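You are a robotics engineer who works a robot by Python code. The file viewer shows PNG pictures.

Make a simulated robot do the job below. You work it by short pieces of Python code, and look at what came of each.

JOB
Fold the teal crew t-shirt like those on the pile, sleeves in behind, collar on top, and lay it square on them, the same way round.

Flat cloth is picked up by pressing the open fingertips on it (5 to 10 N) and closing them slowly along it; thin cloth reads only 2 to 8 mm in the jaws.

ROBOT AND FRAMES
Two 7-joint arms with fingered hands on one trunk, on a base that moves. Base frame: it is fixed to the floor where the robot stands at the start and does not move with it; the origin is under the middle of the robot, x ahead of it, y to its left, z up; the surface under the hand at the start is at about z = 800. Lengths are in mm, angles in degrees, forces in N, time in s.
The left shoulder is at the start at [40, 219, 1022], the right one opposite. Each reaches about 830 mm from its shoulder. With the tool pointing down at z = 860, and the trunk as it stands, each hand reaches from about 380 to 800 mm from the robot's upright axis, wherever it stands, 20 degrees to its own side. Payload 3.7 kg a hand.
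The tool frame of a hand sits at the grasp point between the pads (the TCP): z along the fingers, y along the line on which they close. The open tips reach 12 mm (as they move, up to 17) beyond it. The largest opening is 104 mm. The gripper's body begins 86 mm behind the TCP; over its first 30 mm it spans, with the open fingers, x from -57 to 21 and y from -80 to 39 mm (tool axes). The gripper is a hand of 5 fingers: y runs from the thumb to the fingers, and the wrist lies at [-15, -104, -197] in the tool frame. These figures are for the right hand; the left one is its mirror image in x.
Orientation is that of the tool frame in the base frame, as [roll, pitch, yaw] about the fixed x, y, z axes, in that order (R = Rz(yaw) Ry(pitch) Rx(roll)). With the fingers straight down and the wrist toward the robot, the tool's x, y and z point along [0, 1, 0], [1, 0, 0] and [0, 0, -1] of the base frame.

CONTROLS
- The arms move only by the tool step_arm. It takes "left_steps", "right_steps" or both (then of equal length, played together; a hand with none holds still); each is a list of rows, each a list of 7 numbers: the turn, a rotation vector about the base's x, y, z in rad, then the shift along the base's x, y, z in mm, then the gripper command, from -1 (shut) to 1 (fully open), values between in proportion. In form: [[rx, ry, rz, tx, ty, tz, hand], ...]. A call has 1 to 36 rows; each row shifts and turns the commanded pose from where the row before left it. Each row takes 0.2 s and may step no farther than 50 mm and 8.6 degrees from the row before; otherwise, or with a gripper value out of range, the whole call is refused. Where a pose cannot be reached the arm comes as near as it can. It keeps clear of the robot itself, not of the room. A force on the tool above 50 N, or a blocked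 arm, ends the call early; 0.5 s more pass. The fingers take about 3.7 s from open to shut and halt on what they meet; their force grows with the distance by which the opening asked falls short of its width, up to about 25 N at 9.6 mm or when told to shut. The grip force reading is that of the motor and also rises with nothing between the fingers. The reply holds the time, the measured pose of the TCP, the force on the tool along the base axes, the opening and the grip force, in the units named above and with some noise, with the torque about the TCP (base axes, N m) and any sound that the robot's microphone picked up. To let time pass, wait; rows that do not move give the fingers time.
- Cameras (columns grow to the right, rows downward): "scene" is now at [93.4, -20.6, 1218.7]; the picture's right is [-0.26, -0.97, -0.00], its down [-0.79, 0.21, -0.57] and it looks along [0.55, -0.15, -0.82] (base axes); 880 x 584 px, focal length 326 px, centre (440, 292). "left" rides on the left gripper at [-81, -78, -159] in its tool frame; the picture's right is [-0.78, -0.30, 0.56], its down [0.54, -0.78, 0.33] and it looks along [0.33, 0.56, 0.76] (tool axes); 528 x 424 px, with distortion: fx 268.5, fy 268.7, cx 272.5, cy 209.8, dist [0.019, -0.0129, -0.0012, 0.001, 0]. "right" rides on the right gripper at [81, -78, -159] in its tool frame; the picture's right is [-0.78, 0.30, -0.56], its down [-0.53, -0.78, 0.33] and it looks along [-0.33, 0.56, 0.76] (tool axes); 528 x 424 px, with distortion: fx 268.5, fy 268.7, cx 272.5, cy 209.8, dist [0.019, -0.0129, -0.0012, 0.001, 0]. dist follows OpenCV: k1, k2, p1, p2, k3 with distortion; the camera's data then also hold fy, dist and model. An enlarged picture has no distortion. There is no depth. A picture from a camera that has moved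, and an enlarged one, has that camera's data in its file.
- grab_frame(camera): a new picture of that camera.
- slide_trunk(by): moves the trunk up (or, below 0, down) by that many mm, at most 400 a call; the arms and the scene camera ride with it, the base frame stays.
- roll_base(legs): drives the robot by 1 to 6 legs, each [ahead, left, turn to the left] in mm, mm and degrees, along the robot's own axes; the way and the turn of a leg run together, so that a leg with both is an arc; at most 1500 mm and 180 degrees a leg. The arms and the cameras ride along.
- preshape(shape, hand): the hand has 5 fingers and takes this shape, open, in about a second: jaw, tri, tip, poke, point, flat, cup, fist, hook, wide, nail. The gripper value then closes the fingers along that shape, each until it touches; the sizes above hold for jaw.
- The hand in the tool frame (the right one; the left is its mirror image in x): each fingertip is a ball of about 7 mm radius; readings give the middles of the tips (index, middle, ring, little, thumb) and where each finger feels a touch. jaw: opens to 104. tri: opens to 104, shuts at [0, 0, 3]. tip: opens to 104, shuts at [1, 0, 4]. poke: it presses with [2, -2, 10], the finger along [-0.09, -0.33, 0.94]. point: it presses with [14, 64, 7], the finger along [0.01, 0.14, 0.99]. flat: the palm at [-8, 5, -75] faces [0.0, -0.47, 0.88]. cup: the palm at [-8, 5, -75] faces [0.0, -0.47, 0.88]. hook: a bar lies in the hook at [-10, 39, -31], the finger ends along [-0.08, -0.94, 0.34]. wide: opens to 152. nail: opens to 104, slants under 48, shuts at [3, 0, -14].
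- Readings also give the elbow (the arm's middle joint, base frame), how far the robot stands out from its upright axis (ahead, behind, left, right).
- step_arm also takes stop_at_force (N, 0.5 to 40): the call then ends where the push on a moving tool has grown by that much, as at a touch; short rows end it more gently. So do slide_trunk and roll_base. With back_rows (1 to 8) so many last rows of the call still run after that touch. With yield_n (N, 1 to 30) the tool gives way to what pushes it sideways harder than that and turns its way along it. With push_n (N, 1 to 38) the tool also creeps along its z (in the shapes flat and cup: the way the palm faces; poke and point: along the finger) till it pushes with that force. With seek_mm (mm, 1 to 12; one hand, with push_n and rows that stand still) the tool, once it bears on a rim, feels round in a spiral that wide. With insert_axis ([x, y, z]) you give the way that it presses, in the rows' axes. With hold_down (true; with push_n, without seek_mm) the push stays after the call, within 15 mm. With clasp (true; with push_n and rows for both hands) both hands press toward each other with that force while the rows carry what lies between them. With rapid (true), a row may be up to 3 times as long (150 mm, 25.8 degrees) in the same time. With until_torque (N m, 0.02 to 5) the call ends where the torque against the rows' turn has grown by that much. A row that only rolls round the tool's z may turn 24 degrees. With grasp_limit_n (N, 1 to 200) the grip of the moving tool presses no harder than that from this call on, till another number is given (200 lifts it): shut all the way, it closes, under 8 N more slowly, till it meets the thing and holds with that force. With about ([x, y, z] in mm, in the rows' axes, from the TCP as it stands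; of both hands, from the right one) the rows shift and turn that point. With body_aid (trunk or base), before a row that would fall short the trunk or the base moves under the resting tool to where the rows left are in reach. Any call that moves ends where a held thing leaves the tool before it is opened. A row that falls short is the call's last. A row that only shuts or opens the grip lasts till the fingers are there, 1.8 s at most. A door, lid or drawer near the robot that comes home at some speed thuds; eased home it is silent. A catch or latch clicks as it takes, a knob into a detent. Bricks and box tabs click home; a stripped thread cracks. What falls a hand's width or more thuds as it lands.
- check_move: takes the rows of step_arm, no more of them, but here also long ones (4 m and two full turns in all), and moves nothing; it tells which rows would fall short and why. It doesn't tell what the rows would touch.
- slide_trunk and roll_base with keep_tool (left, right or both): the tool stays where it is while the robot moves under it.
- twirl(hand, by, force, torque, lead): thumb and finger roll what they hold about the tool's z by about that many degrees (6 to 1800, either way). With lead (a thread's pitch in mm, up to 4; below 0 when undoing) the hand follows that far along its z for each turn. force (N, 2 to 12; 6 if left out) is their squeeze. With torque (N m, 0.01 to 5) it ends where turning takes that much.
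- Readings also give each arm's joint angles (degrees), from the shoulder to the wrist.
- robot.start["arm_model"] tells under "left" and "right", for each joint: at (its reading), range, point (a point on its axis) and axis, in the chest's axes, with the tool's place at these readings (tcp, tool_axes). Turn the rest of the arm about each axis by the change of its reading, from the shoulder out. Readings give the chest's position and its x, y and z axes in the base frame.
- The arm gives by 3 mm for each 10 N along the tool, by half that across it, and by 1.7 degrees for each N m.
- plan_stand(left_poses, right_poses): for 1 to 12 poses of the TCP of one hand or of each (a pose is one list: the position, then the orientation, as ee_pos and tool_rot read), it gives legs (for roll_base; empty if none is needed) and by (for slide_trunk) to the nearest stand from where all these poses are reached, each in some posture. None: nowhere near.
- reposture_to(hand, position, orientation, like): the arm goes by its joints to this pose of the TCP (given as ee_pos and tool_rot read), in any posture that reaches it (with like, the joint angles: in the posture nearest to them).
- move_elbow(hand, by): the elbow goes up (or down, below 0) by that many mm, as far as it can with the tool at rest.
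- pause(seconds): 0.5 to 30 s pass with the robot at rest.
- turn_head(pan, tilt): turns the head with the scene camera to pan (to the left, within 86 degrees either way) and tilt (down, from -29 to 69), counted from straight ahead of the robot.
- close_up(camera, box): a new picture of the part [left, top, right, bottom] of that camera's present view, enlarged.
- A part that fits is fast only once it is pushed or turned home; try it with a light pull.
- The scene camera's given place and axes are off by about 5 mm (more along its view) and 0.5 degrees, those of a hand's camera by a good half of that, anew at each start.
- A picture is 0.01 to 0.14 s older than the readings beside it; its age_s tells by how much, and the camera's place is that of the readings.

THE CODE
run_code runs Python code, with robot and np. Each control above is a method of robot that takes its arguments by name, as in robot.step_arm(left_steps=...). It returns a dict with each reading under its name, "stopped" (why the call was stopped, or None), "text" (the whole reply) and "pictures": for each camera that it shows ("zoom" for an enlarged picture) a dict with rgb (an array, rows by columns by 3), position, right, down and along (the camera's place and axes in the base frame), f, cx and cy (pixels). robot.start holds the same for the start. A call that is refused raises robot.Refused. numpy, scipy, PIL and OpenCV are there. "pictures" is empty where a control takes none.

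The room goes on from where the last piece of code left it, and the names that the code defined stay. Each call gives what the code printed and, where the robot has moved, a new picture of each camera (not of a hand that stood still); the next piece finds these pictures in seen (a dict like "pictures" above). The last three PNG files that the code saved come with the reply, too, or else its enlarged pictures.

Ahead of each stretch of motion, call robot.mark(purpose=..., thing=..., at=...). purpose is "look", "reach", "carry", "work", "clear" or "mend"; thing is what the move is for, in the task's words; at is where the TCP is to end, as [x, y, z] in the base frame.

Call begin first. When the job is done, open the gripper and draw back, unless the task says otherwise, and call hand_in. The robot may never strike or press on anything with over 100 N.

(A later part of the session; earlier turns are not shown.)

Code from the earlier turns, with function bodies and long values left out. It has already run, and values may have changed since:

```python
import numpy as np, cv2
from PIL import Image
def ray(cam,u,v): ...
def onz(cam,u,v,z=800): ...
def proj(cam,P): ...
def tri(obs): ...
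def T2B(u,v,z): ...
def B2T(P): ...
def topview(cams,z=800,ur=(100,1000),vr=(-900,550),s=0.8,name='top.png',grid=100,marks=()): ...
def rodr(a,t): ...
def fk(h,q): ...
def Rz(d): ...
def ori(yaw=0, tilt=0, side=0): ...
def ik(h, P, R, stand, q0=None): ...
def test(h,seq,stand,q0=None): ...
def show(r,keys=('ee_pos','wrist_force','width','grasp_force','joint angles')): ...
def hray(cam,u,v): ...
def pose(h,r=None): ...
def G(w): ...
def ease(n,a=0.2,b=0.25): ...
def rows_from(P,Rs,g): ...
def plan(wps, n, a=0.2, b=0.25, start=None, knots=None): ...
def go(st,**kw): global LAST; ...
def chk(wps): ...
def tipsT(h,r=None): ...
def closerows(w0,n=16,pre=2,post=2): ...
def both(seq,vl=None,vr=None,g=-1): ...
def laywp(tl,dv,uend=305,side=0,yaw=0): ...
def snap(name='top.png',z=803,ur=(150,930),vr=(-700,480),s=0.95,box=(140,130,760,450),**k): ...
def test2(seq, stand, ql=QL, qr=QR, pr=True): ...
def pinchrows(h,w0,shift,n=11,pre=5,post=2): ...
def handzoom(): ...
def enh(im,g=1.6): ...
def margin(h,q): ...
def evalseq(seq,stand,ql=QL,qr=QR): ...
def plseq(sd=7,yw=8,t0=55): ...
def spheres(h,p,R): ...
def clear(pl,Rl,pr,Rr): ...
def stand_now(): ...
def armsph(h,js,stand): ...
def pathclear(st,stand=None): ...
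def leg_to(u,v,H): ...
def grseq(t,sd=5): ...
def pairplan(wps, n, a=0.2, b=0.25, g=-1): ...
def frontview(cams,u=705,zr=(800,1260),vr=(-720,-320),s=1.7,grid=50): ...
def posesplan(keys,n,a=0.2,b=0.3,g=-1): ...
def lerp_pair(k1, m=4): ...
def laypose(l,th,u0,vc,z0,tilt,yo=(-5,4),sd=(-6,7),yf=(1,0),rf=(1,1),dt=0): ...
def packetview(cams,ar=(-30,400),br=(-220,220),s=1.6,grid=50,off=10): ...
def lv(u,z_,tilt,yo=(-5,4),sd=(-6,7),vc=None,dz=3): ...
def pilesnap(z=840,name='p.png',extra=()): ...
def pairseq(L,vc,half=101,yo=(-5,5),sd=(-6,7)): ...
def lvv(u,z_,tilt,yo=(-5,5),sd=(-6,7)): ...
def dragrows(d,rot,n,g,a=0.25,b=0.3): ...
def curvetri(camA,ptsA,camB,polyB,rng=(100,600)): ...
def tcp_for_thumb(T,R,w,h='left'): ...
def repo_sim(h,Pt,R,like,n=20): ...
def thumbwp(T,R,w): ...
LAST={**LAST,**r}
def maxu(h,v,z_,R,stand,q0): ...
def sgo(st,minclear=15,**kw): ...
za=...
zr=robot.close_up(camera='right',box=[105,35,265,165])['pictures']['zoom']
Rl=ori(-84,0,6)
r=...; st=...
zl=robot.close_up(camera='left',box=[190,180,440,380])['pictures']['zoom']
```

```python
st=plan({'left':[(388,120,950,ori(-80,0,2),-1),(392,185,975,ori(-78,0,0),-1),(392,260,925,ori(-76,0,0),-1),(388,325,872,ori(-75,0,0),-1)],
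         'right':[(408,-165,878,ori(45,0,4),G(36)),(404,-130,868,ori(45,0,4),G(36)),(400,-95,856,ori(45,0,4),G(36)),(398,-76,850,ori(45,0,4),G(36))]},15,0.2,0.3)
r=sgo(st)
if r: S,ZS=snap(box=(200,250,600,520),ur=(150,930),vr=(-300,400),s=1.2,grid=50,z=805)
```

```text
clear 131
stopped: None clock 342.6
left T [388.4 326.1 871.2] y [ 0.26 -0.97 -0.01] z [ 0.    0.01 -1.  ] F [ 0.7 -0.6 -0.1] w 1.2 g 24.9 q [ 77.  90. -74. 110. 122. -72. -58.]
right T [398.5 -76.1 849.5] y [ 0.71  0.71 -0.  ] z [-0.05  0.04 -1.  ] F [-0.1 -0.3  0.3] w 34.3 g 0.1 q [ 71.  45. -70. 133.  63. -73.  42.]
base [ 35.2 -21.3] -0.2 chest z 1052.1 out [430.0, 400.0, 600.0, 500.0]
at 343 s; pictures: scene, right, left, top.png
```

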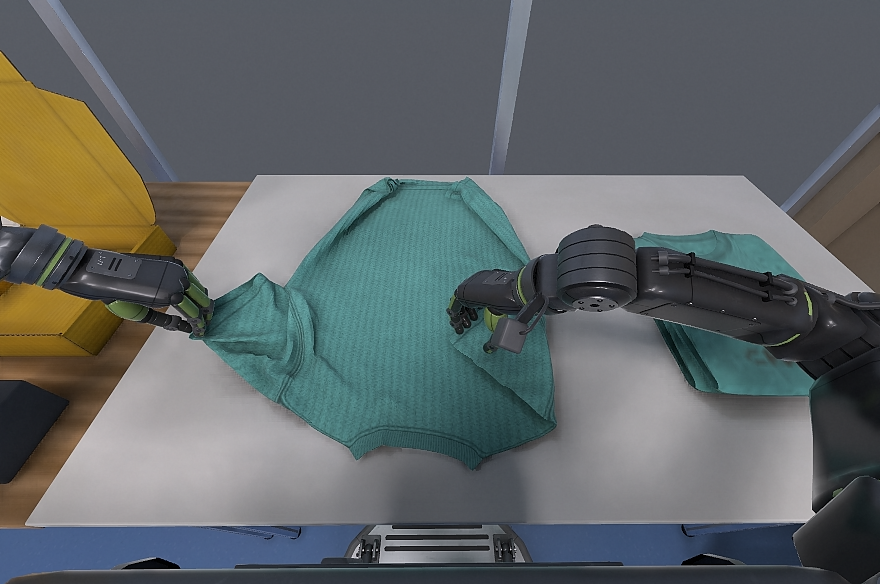

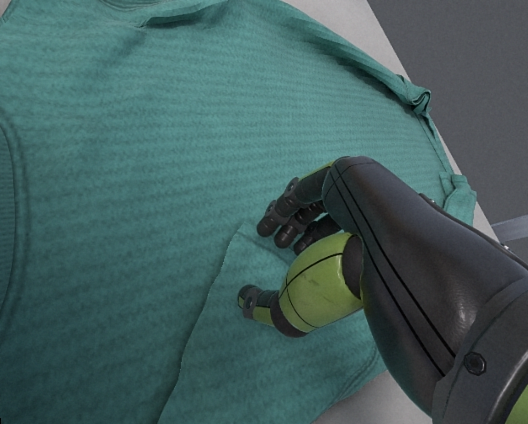

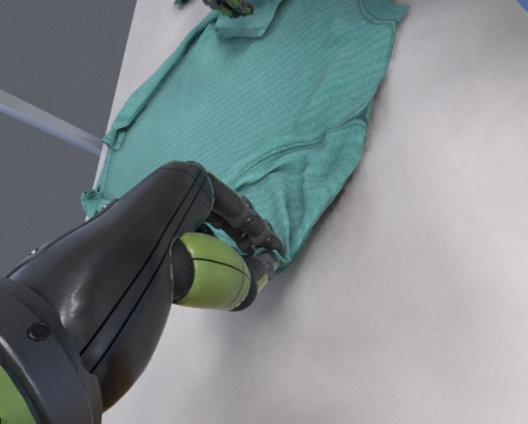

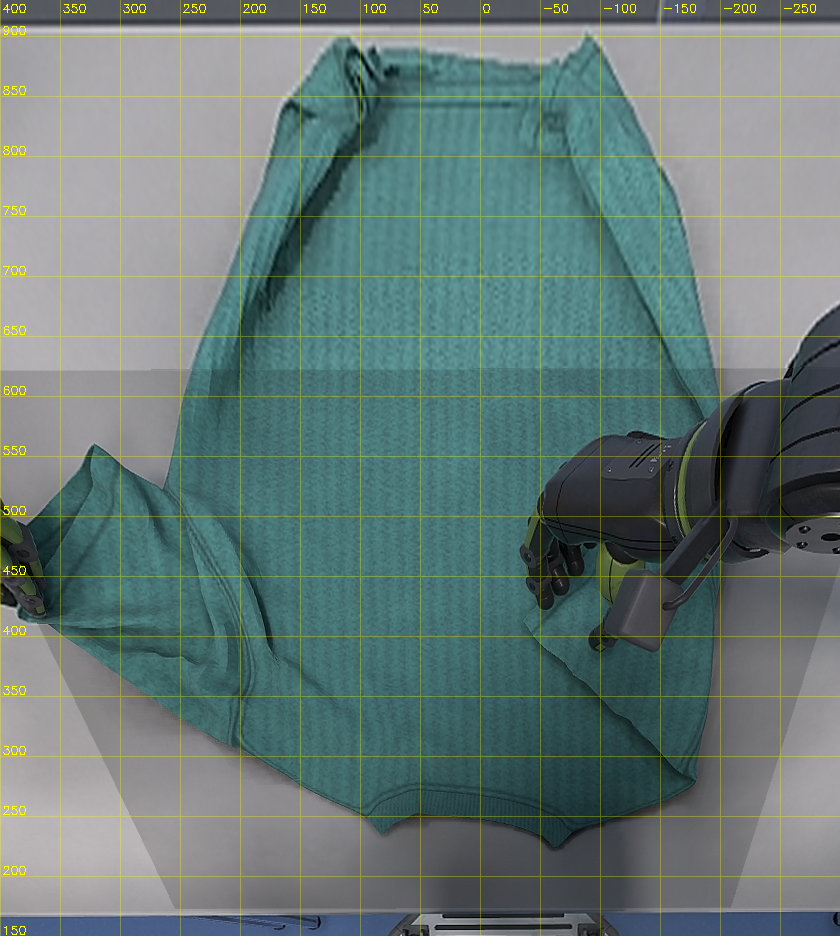

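```python
Rc=seen['right'];mk=[tuple(t[:2]) for t in tipsT('right')]
a=topview([Rc],z=812,ur=(330,490),vr=(-160,20),s=4.5,name=None,grid=20,marks=mk);Image.fromarray(enh(a,1.3)).save('top.png');print(np.round(tipsT('right')))
zr=robot.close_up(camera='right',box=[170,190,300,295])['pictures']['zoom'];Image.fromarray(enh(zr['rgb'],1.5)).save('a.png')
```

```text
[[412. -55. 846.]
 [424. -65. 845.]
 [436. -78. 847.]
 [449. -87. 858.]
 [379. -94. 847.]]
at 343 s; pictures: top.png, a.png
```

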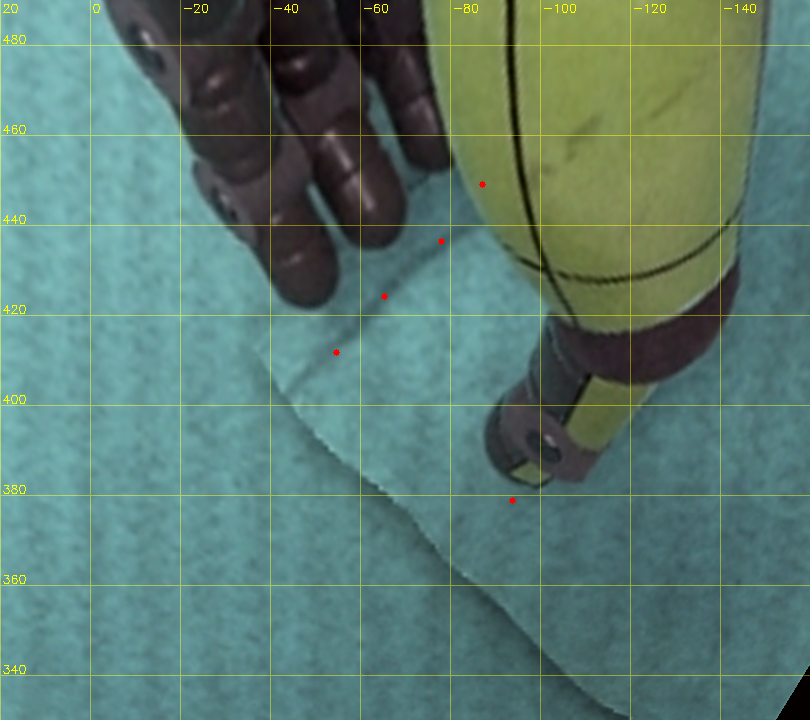

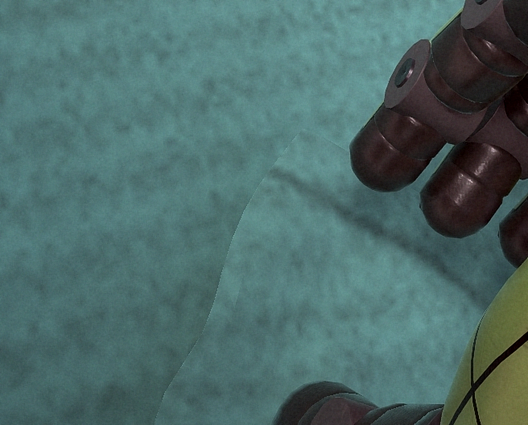

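```python
Rr=ori(45,0,4)
robot.mark(purpose='reach',thing='teal crew t-shirt (right sleeve)',at=[float(x) for x in T2B(398,-72,817)])
r=go(plan({'right':[(398,-72,824,Rr,G(36))]},3,0.2,0.4))
r=go({'right_steps':pinchrows('right',36,-4,n=9,pre=5,post=2)},push_n=4)
if not r['stopped']:
    robot.mark(purpose='work',thing='teal crew t-shirt (fold the right side in)',at=[float(x) for x in T2B(374,53,826)])
    r=go(plan({'right':[(392,-90,880,ori(47,0,3),-1)]},4,0.3,0.2))
zr=robot.close_up(camera='right',box=[130,170,390,380])['pictures']['zoom'];Image.fromarray(enh(zr['rgb'],1.3)).resize((1056,850),Image.BICUBIC).save('a.png')
```

```text
stopped: None clock 343.7
left T [388.4 326.  871.3] y [ 0.26 -0.97 -0.01] z [ 0.    0.01 -1.  ] F [ 0.8 -0.5 -0.2] w 1.2 g 24.7 q [ 77.  90. -74. 110. 122. -72. -58.]
right T [398.2 -72.5 824.2] y [ 0.71  0.71 -0.  ] z [-0.05  0.05 -1.  ] F [ 0.  -0.1  0.1] w 34.3 g 0.0 q [ 67.  44. -72. 132.  58. -71.  42.]
base [ 35.2 -21.3] -0.2 chest z 1052.2 out [430.0, 400.0, 600.0, 500.0]
stopped: None clock 348.6
left T [388.  326.3 871.3] y [ 0.26 -0.97 -0.01] z [ 0.    0.01 -1.  ] F [ 0.8 -0.7 -0.3] w 1.2 g 25.1 q [ 77.  90. -74. 110. 122. -72. -58.]
right T [394.1 -74.  816.7] y [ 0.71  0.71 -0.  ] z [-0.05  0.05 -1.  ] F [0.1 0.5 4. ] w 8.3 g 24.6 q [ 66.  45. -73. 133.  56. -70.  42.]
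base [ 35.2 -21.3] -0.2 chest z 1052.2 out [420.0, 400.0, 600.0, 500.0]
stopped: None clock 350.0
left T [388.3 326.  871.3] y [ 0.26 -0.97 -0.01] z [ 0.    0.01 -1.  ] F [ 0.7 -0.4 -0.3] w 1.2 g 25.3 q [ 77.  90. -74. 110. 122. -72. -58.]
right T [392.3 -90.7 878.7] y [ 0.68  0.73 -0.  ] z [-0.04  0.03 -1.  ] F [-0.3 -0.4 -0.2] w 8.1 g 25.4 q [ 74.  48. -66. 135.  70. -75.  39.]
base [ 35.2 -21.3] -0.2 chest z 1052.2 out [420.0, 400.0, 600.0, 510.0]
at 350 s; pictures: scene, right, a.png
```

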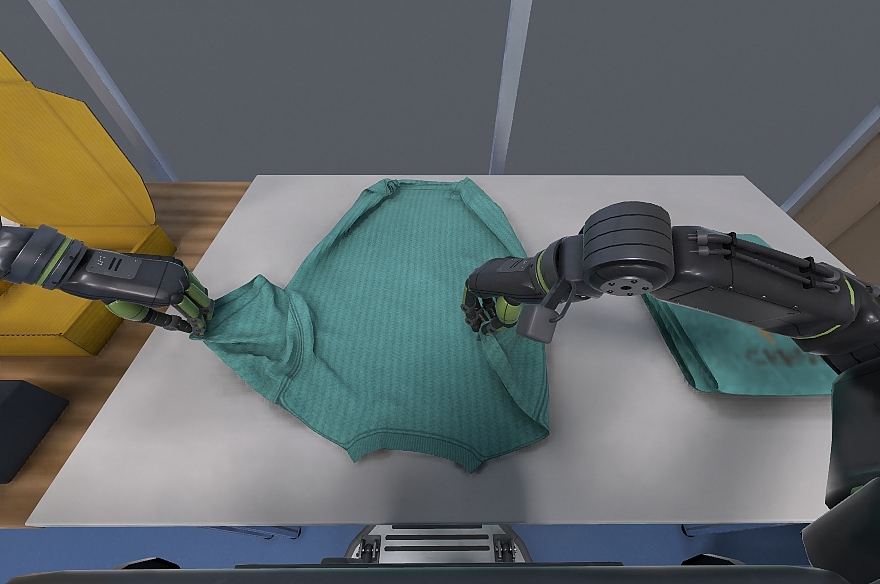

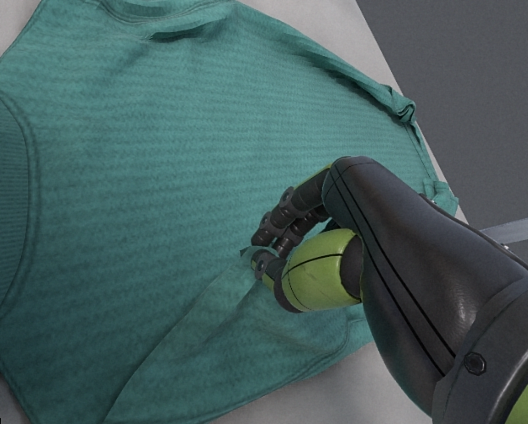

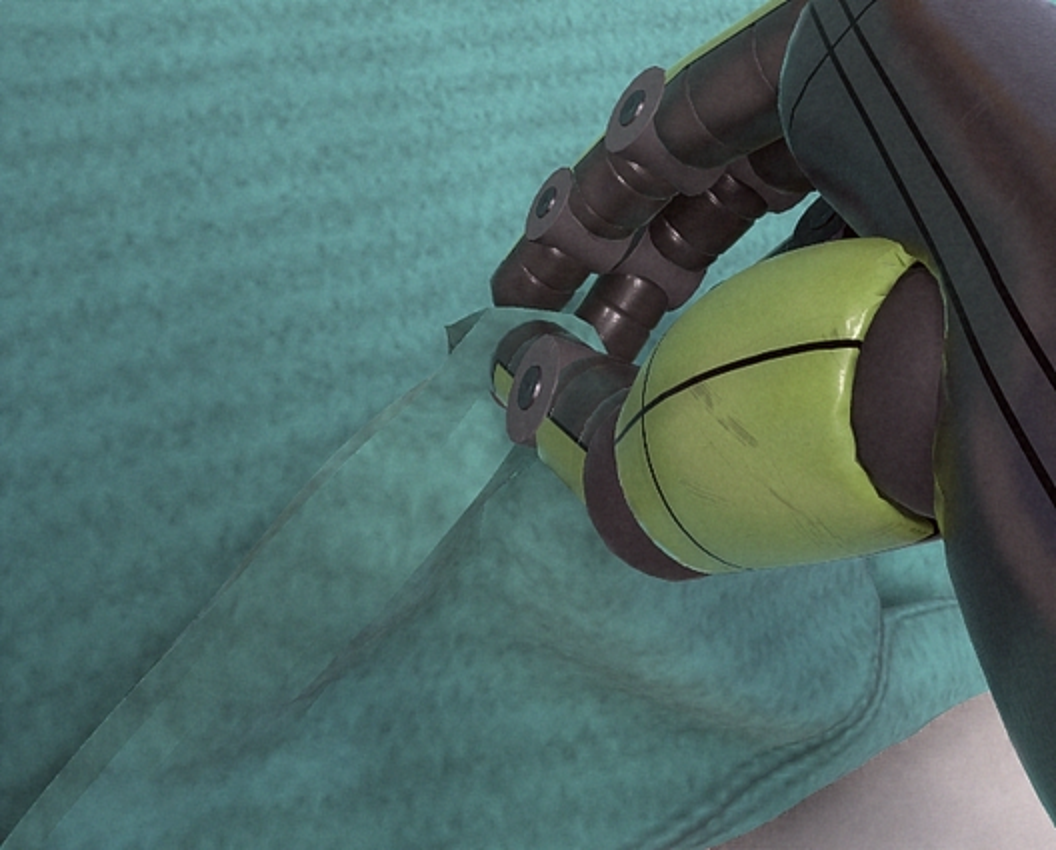

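```python
st=plan({'right':[(378,-122,955,ori(50,6,0),-1),(368,-108,988,ori(52,10,0),-1),(370,-40,935,ori(55,6,0),-1),(372,25,872,ori(57,2,2),-1),(374,66,830,ori(58,0,3),-1)]},17,0.15,0.25)
r=sgo(st)
if r: S,ZS=snap(box=(200,250,600,520),ur=(150,930),vr=(-300,400),s=1.2,grid=50,z=805)
```

```text
clear 155
stopped: None clock 354.1
left T [388.5 326.  871.3] y [ 0.26 -0.97 -0.01] z [ 0.    0.01 -1.  ] F [ 0.6 -0.3 -0.3] w 1.2 g 24.7 q [ 78.  90. -74. 110. 122. -72. -58.]
right T [374.2  66.4 829.1] y [0.52 0.85 0.01] z [-0.04  0.03 -1.  ] F [-0.1 -0.2  0.3] w 7.8 g 25.6 q [ 73.  18. -79. 121.  56. -72.  43.]
base [ 35.2 -21.3] -0.2 chest z 1050.6 out [420.0, 400.0, 600.0, 370.0]
at 354 s; pictures: scene, right, top.png
```

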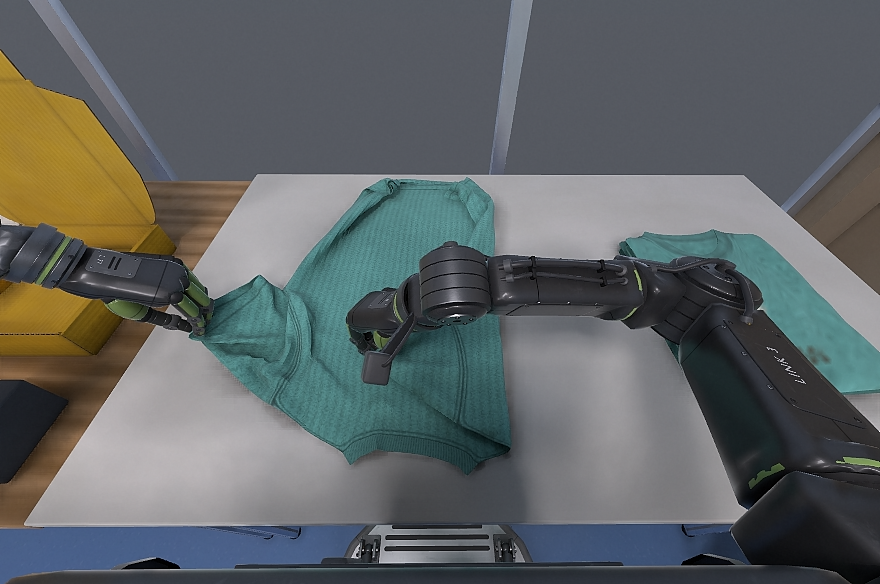

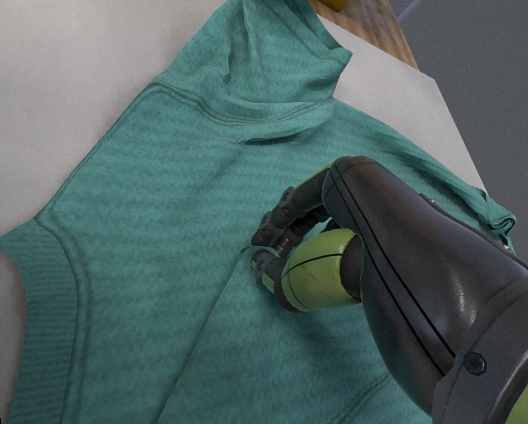

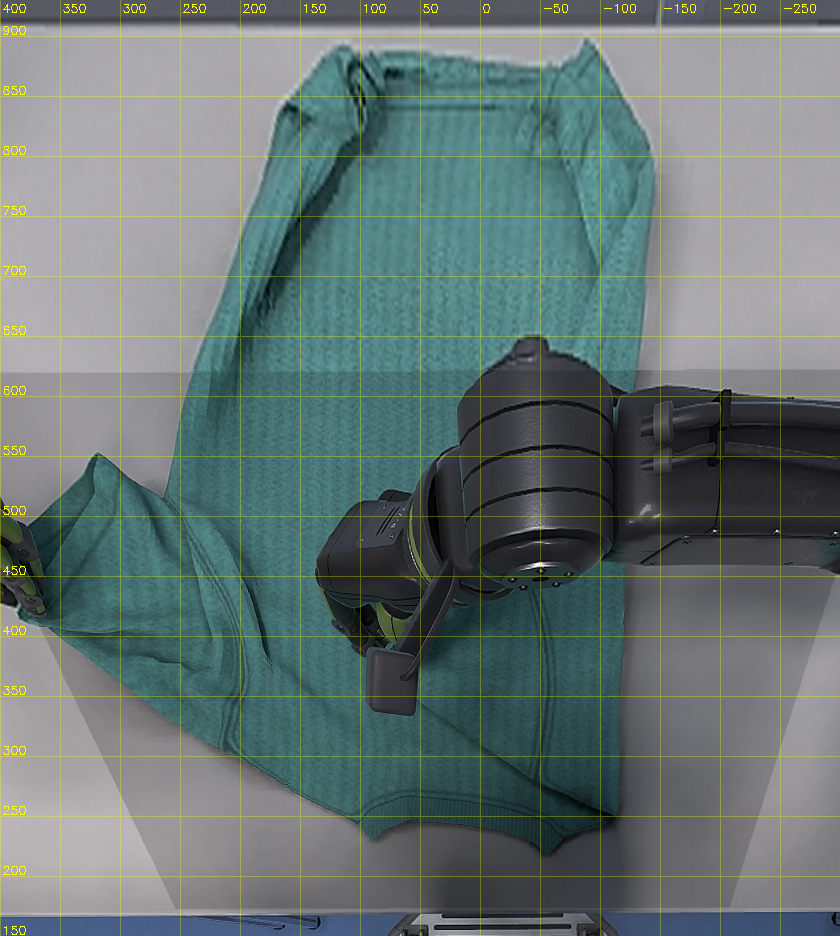

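```python
st=plan({'right':[(374,66,827,ori(58,0,3),G(22)),(374,64,846,ori(58,0,3),G(30)),(385,-20,895,ori(52,0,0),G(34)),(405,-140,905,ori(47,0,0),G(34)),(425,-200,905,ori(45,0,0),G(34)),(430,-215,905,ori(45,0,0),G(34)),(430,-215,905,ori(45,0,0),G(34))],
         'left':[(388,322,874,ori(-75,0,0),-1),(387,300,888,ori(-75,0,0),-1),(383,228,935,ori(-73,3,0),-1),(376,150,985,ori(-70,8,0),-1),(380,80,930,ori(-68,5,0),-1),(385,15,872,ori(-66,2,0),-1),(388,-26,834,ori(-65,0,0),-1)]},26,0.0,0.16,knots=np.array([0,0.16,0.26,0.42,0.58,0.73,0.88,1.0]))
robot.mark(purpose='work',thing='teal crew t-shirt (fold the left side in)',at=[float(x) for x in T2B(388,-26,834)])
r=sgo(st)
if r: S,ZS=snap(box=(280,150,620,380),ur=(150,930),vr=(-300,400),s=1.2,grid=50,z=805)
```

```text
clear 109
stopped: None clock 360.6
left T [387.5 -27.7 834.8] y [ 0.42 -0.91 -0.  ] z [-0. -0. -1.] F [ 0.7  0.2 -0.5] w 1.2 g 24.7 q [ 81.  36. -85. 127.  67. -61.  29.]
right T [ 429.3 -215.4  905.6] y [0.71 0.7  0.  ] z [ 0.  0. -1.] F [-0.1 -0.2  0.2] w 33.8 g 0.1 q [ 74.  69. -61. 129.  85. -69.  15.]
base [ 35.2 -21.3] -0.2 chest z 1053.0 out [460.0, 400.0, 450.0, 580.0]
at 361 s; pictures: scene, right, left, top.png
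```

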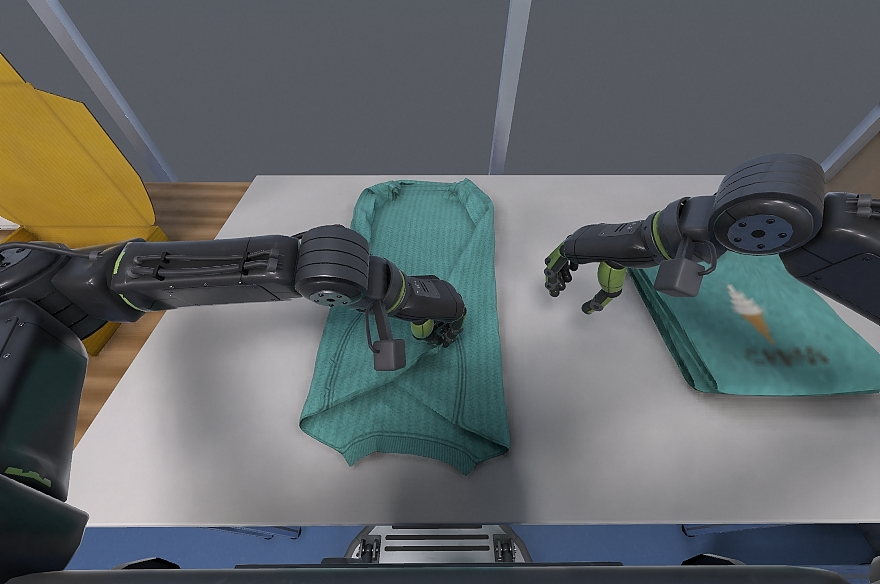

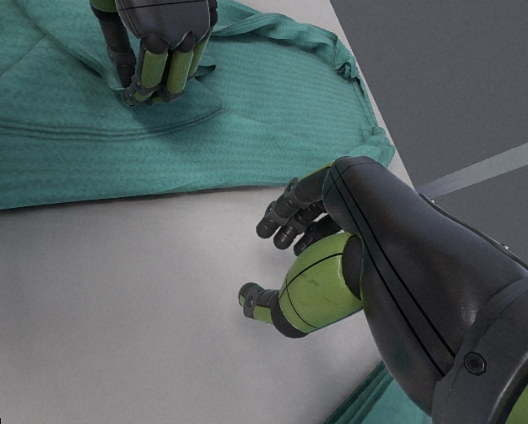

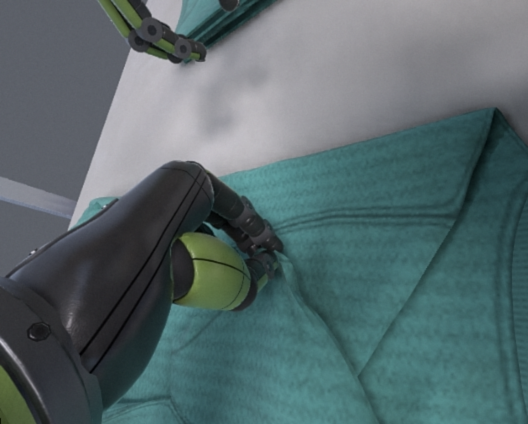

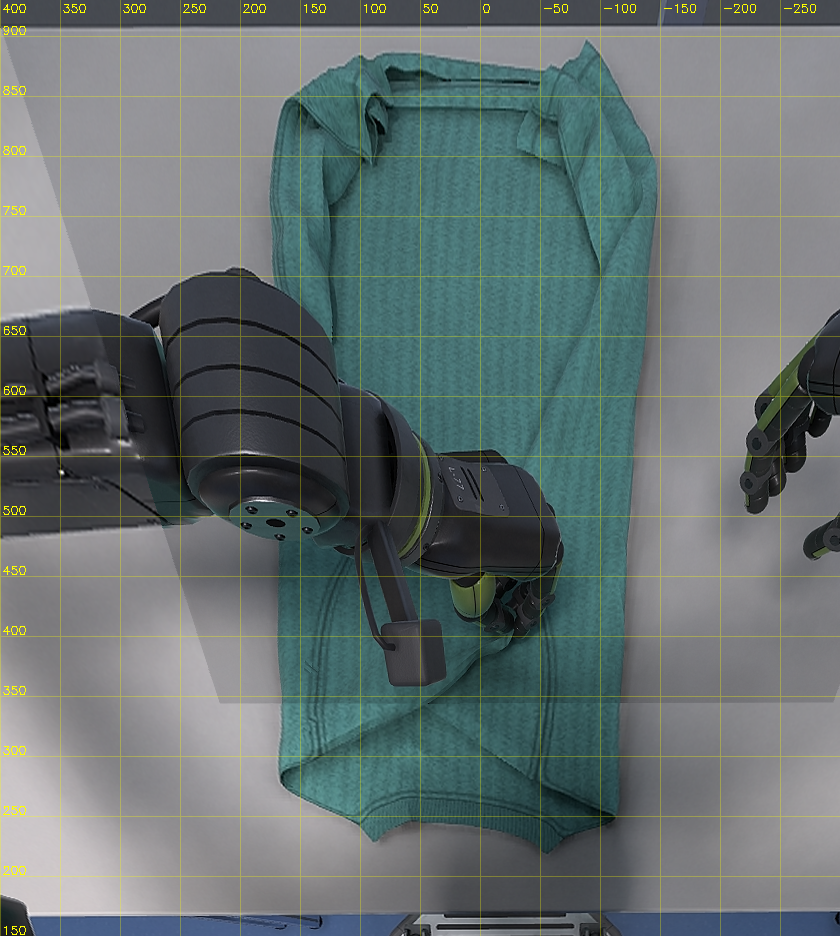

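```python
st=plan({'left':[(388,-46,844,ori(-65,0,0),-1),(388,-65,830,ori(-65,0,0),-1)]},5,0.25,0.35)
r=sgo(st)
if r: S,ZS=snap(box=(280,150,620,380),ur=(150,930),vr=(-300,400),s=1.2,grid=50,z=805)
```

```text
clear 74
stopped: None clock 362.3
left T [388.  -65.2 830. ] y [ 0.43 -0.9   0.  ] z [ 0. -0. -1.] F [ 0.8  0.2 -0.3] w 1.2 g 24.6 q [ 80.  28. -85. 124.  63. -63.  34.]
right T [ 429.1 -215.5  905.7] y [0.71 0.7  0.  ] z [ 0.  0. -1.] F [-0.1 -0.   0.2] w 33.8 g 0.1 q [ 74.  69. -61. 129.  85. -69.  15.]
base [ 35.2 -21.3] -0.2 chest z 1053.0 out [460.0, 400.0, 410.0, 580.0]
at 362 s; pictures: scene, left, top.png
```

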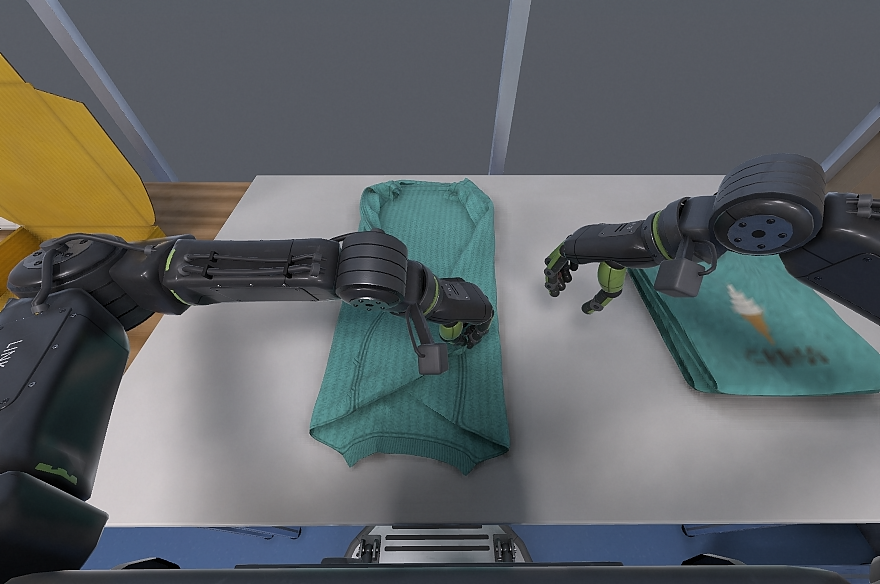

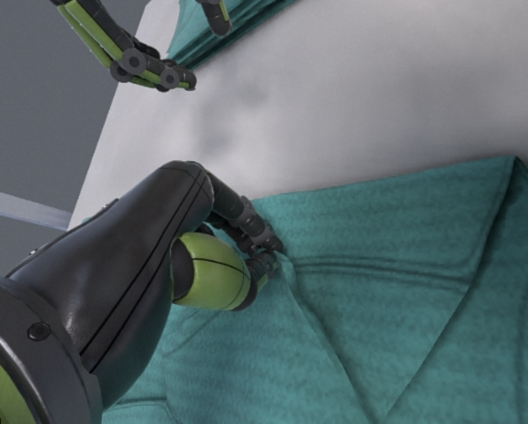

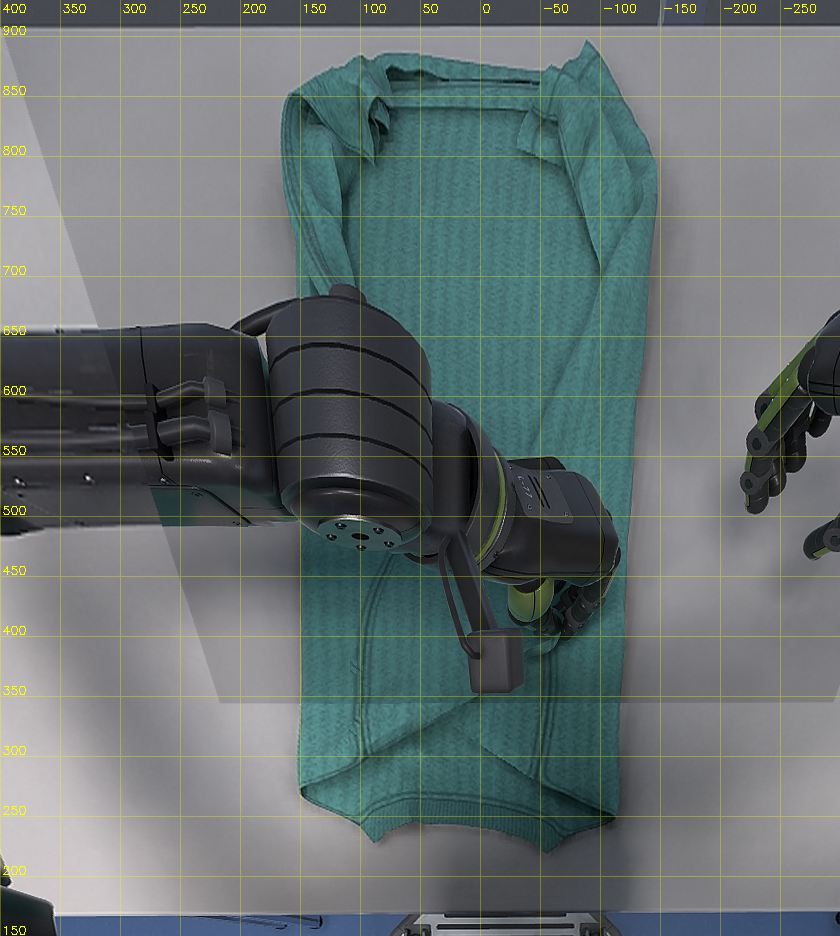

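```python
st=plan({'left':[(388,-65,828,ori(-65,0,0),G(20)),(388,-62,846,ori(-65,0,0),G(28)),(405,20,868,ori(-62,0,0),G(28)),(425,75,848,ori(-60,0,0),G(28))],
         'right':[(429,-212,903,ori(45,0,0),G(32)),(429,-205,900,ori(47,0,0),G(30)),(425,-160,878,ori(55,0,0),G(28)),(420,-105,850,ori(60,0,0),G(28))]},14,0.0,0.25,knots=np.array([0,0.25,0.42,0.72,1.0]))
robot.mark(purpose='reach',thing='teal crew t-shirt (to slide it toward the table edge)',at=[float(x) for x in T2B(400,108,820)])
r=sgo(st)
if r:
    r=robot.roll_base(legs=[leg_to(10,12,0)]);LAST={**LAST,**r};show(LAST)
    S,ZS=snap(box=(310,150,570,330),ur=(150,930),vr=(-300,400),s=1.2,grid=50,z=805)
    Image.fromarray(enh(ZS['rgb'],1.3)).save('z.png')
```

```text
clear 60
stopped: None clock 365.7
left T [425.6  76.  847.6] y [ 0.5  -0.87 -0.  ] z [-0.  0. -1.] F [0.6 0.1 0. ] w 27.4 g 0.1 q [ 81.  55. -81. 126.  79. -58.  12.]
right T [ 420.6 -104.   850.2] y [ 0.5   0.86 -0.01] z [-0.01 -0.01 -1.  ] F [-0.  -0.2  0. ] w 29.4 g 0.1 q [ 71.  49. -69. 127.  74. -67.  16.]
base [ 35.2 -21.3] -0.2 chest z 1052.1 out [460.0, 400.0, 530.0, 520.0]
stopped: None clock 367.1
left T [400.5 111.5 847.8] y [ 0.5  -0.86  0.  ] z [-0. -0. -1.] F [ 0.6 -0.3 -0.5] w 27.4 g 0.0 q [ 81.  55. -81. 126.  80. -58.  12.]
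right T [395.6 -68.6 850.4] y [ 0.49  0.87 -0.  ] z [-0. -0. -1.] F [ 0.1 -0.3 -0.1] w 29.4 g 0.0 q [ 71.  50. -69. 127.  75. -67.  15.]
base [7.5 7.1] 0.3 chest z 1052.1 out [460.0, 400.0, 530.0, 520.0]
at 367 s; pictures: scene, right, left, top.png, z.png
```

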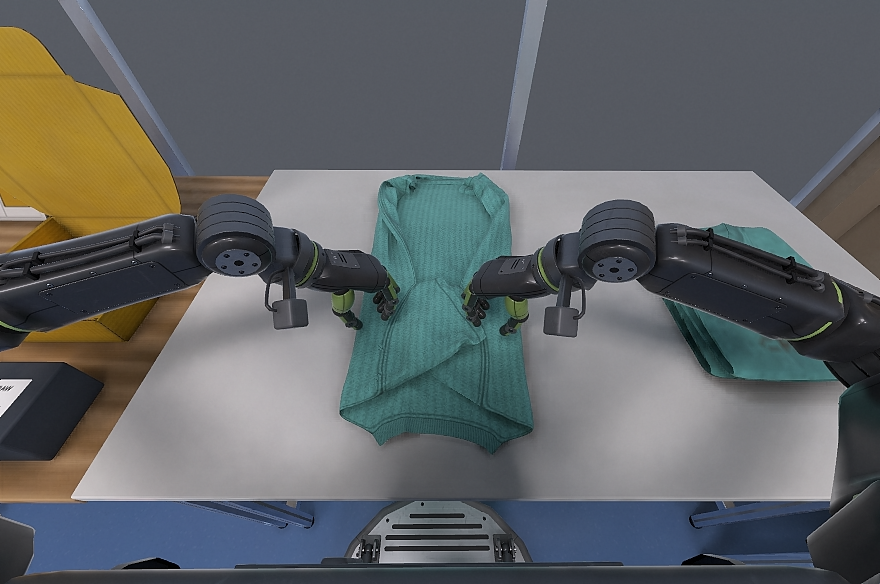

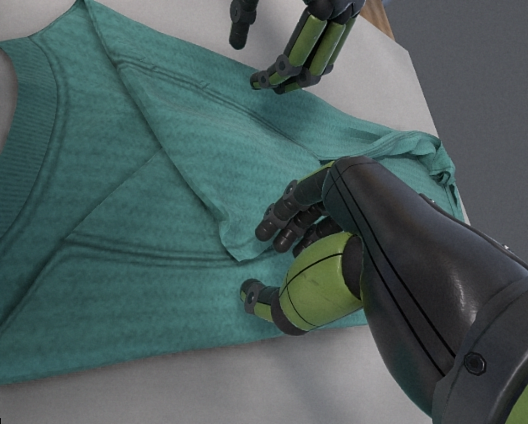

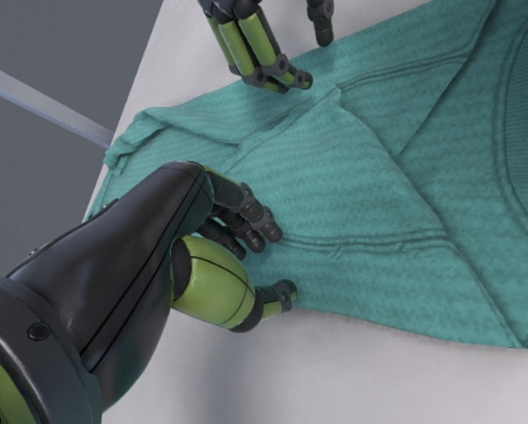

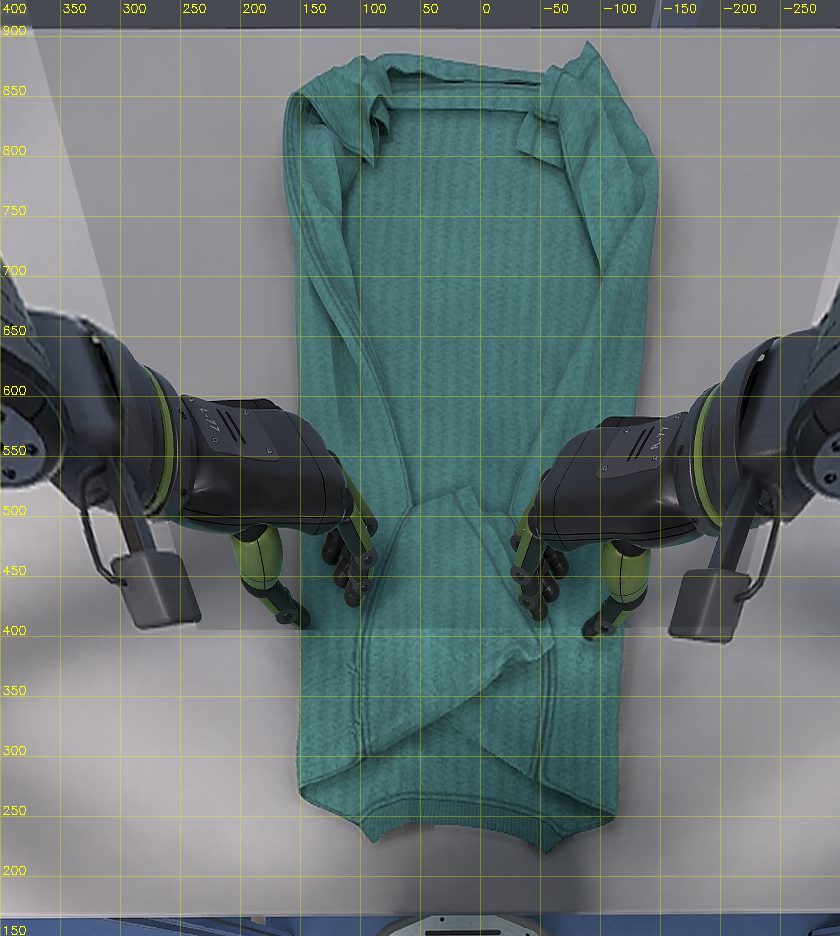

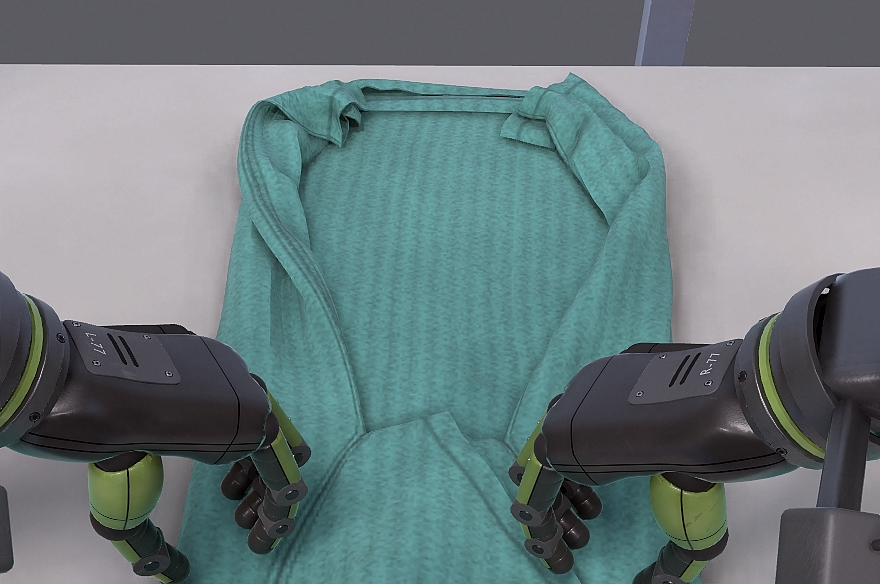

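```python
st=plan({'left':[(400,111,826,ori(-77,0,0),G(28))],'right':[(396,-69,829,ori(75,0,0),G(28))]},5,0.25,0.4)
r=sgo(st)
hold=[[0,0,0,0,0,0,G(28)]]*5
st={'left_steps':hold+dragrows((-108,0),1.5,11,G(28)),'right_steps':hold+dragrows((-103,0),1.5,11,G(28))}
robot.mark(purpose='work',thing='teal crew t-shirt (slide it toward the table edge)',at=[float(x) for x in T2B(292,111,818)])
r=sgo(st,push_n=4)
if r:
    S,ZS=snap(box=(290,160,590,360),ur=(100,860),vr=(-250,300),s=1.25,grid=50,z=805)
```

```text
clear 63
stopped: None clock 369.1
left T [400.1 110.7 826.1] y [ 0.22 -0.97  0.  ] z [-0. -0. -1.] F [ 0.5 -0.1 -0.3] w 27.4 g 0.0 q [ 78.  53. -81. 119.  92. -57. -15.]
right T [396.9 -69.9 828.8] y [0.26 0.97 0.  ] z [ 0.  0. -1.] F [-0.2 -0.3  0.1] w 29.4 g 0.1 q [ 68.  49. -69. 121.  84. -64.  -7.]
base [7.5 7.1] 0.3 chest z 1052.1 out [460.0, 400.0, 530.0, 520.0]
clear 63
stopped: None clock 372.8
left T [291.4 110.3 814.2] y [ 0.25 -0.97  0.  ] z [ 0. -0. -1.] F [0.8 0.1 2.3] w 28.3 g 5.4 q [ 73.  62. -82. 142.  76. -55.   5.]
right T [293.6 -69.6 818.6] y [0.23 0.97 0.01] z [ 0.    0.01 -1.  ] F [0.9 0.6 3.8] w 27.8 g 4.6 q [ 63.  56. -70. 142.  74. -62.   7.]
base [7.5 7.1] 0.3 chest z 1052.1 out [350.0, 400.0, 550.0, 540.0]
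at 374 s; pictures: scene, right, left, top.png
```

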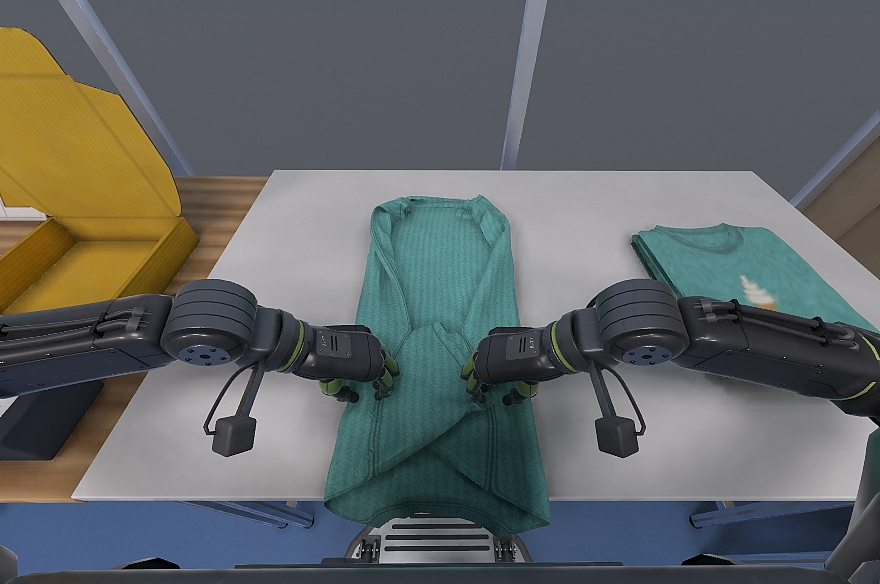

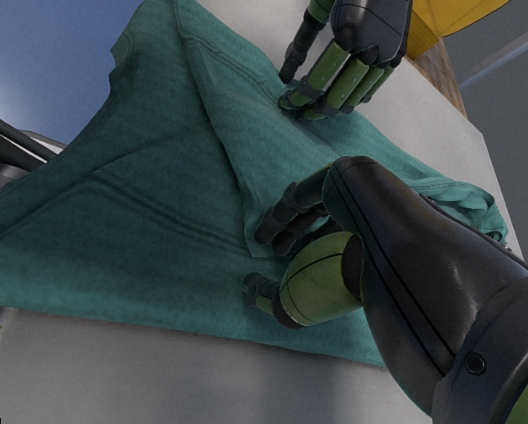

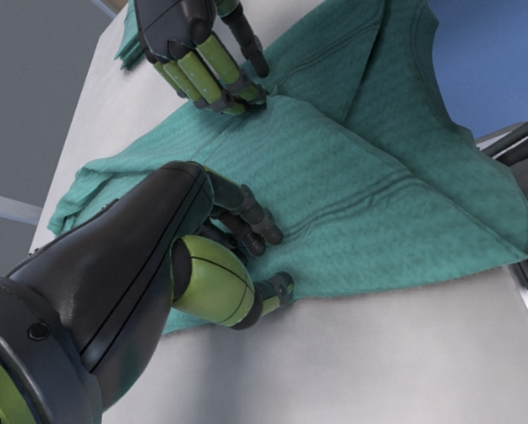

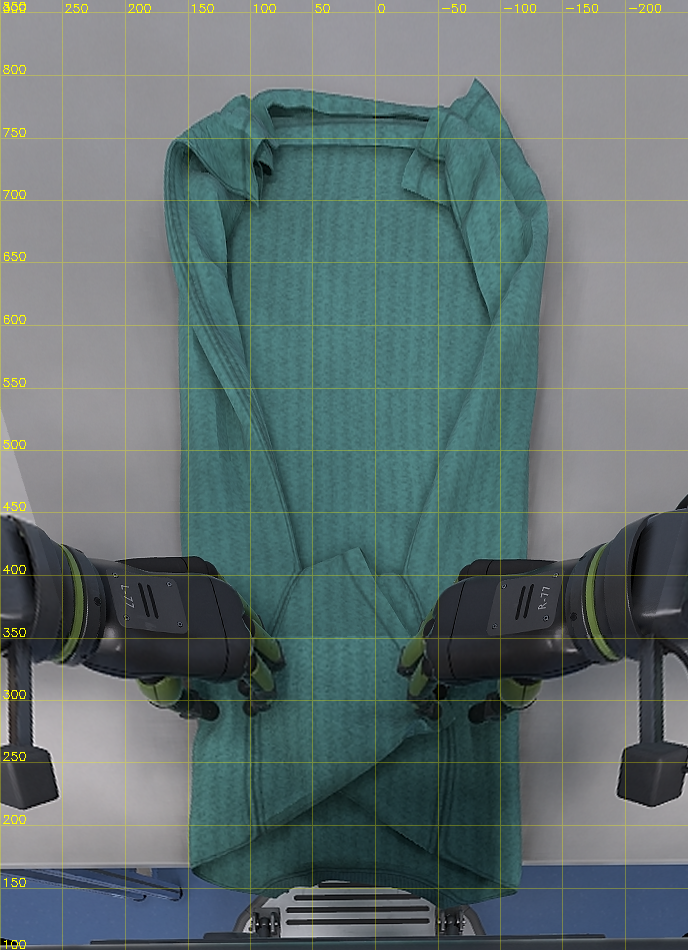

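```python
st=plan({'left':[(297,111,850,ori(-75,0,0),G(30)),(430,125,885,ori(-52,0,-3),G(40)),(600,118,885,ori(-22,0,-6),G(50)),(712,106,868,ori(-9,-2,-8),G(54))],
         'right':[(299,-70,852,ori(75,0,0),G(30)),(430,-88,887,ori(52,0,3),G(40)),(600,-85,887,ori(22,0,6),G(50)),(706,-76,870,ori(9,-2,8),G(54))]},17,0.2,0.25)
robot.mark(purpose='reach',thing='teal crew t-shirt (hem end, for the half fold)',at=[float(x) for x in T2B(758,105,812)])
r=sgo(st)
if r:
    r=robot.roll_base(legs=[leg_to(31,10,0)]);LAST={**LAST,**r};show(LAST)
    Lc=robot.grab_frame(camera='left')['pictures']['left'];Rc=robot.grab_frame(camera='right')['pictures']['right']
    mk=[tuple(t[:2]) for h in ('left','right') for t in tipsT(h)]
    a=topview([Lc],z=806,ur=(640,840),vr=(20,200),s=3,name=None,grid=20,marks=mk)
    b=topview([Rc],z=808,ur=(640,840),vr=(-170,10),s=3,name=None,grid=20,marks=mk)
    Image.fromarray(enh(np.hstack([a,b]),1.3)).save('top.png')
    zs=robot.close_up(camera='scene',box=[345,165,545,265])['pictures']['zoom'];Image.fromarray(enh(zs['rgb'],1.3)).save('z.png')
```

```text
clear 36
stopped: None clock 377.6
left T [712.9 106.2 866.8] y [ 0.99 -0.16 -0.04] z [-0.06 -0.13 -0.99] F [0.3 0.1 0.4] w 52.9 g 0.0 q [ 86.  15. -77.  46.  72. -61.  25.]
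right T [706.2 -76.6 868.3] y [ 0.99  0.16 -0.04] z [-0.06  0.13 -0.99] F [-0.4 -0.2  0.3] w 53.1 g 0.1 q [ 82.  15. -67.  50.  63. -66.  26.]
base [7.5 7.1] 0.3 chest z 1051.9 out [780.0, 400.0, 350.0, 360.0]
stopped: None clock 379.0
left T [736.8 105.5 866.2] y [ 0.99 -0.16 -0.04] z [-0.06 -0.13 -0.99] F [ 0.1  0.  -0.1] w 52.9 g 0.1 q [ 86.  15. -77.  46.  72. -61.  25.]
right T [729.5 -76.9 868.1] y [ 0.99  0.16 -0.04] z [-0.06  0.13 -0.99] F [-0.2 -0.1  0.3] w 53.1 g 0.0 q [ 82.  15. -67.  50.  63. -66.  26.]
base [28.9  9.6] 0.3 chest z 1052.0 out [780.0, 400.0, 350.0, 360.0]
at 379 s; pictures: scene, right, left, top.png, z.png
```

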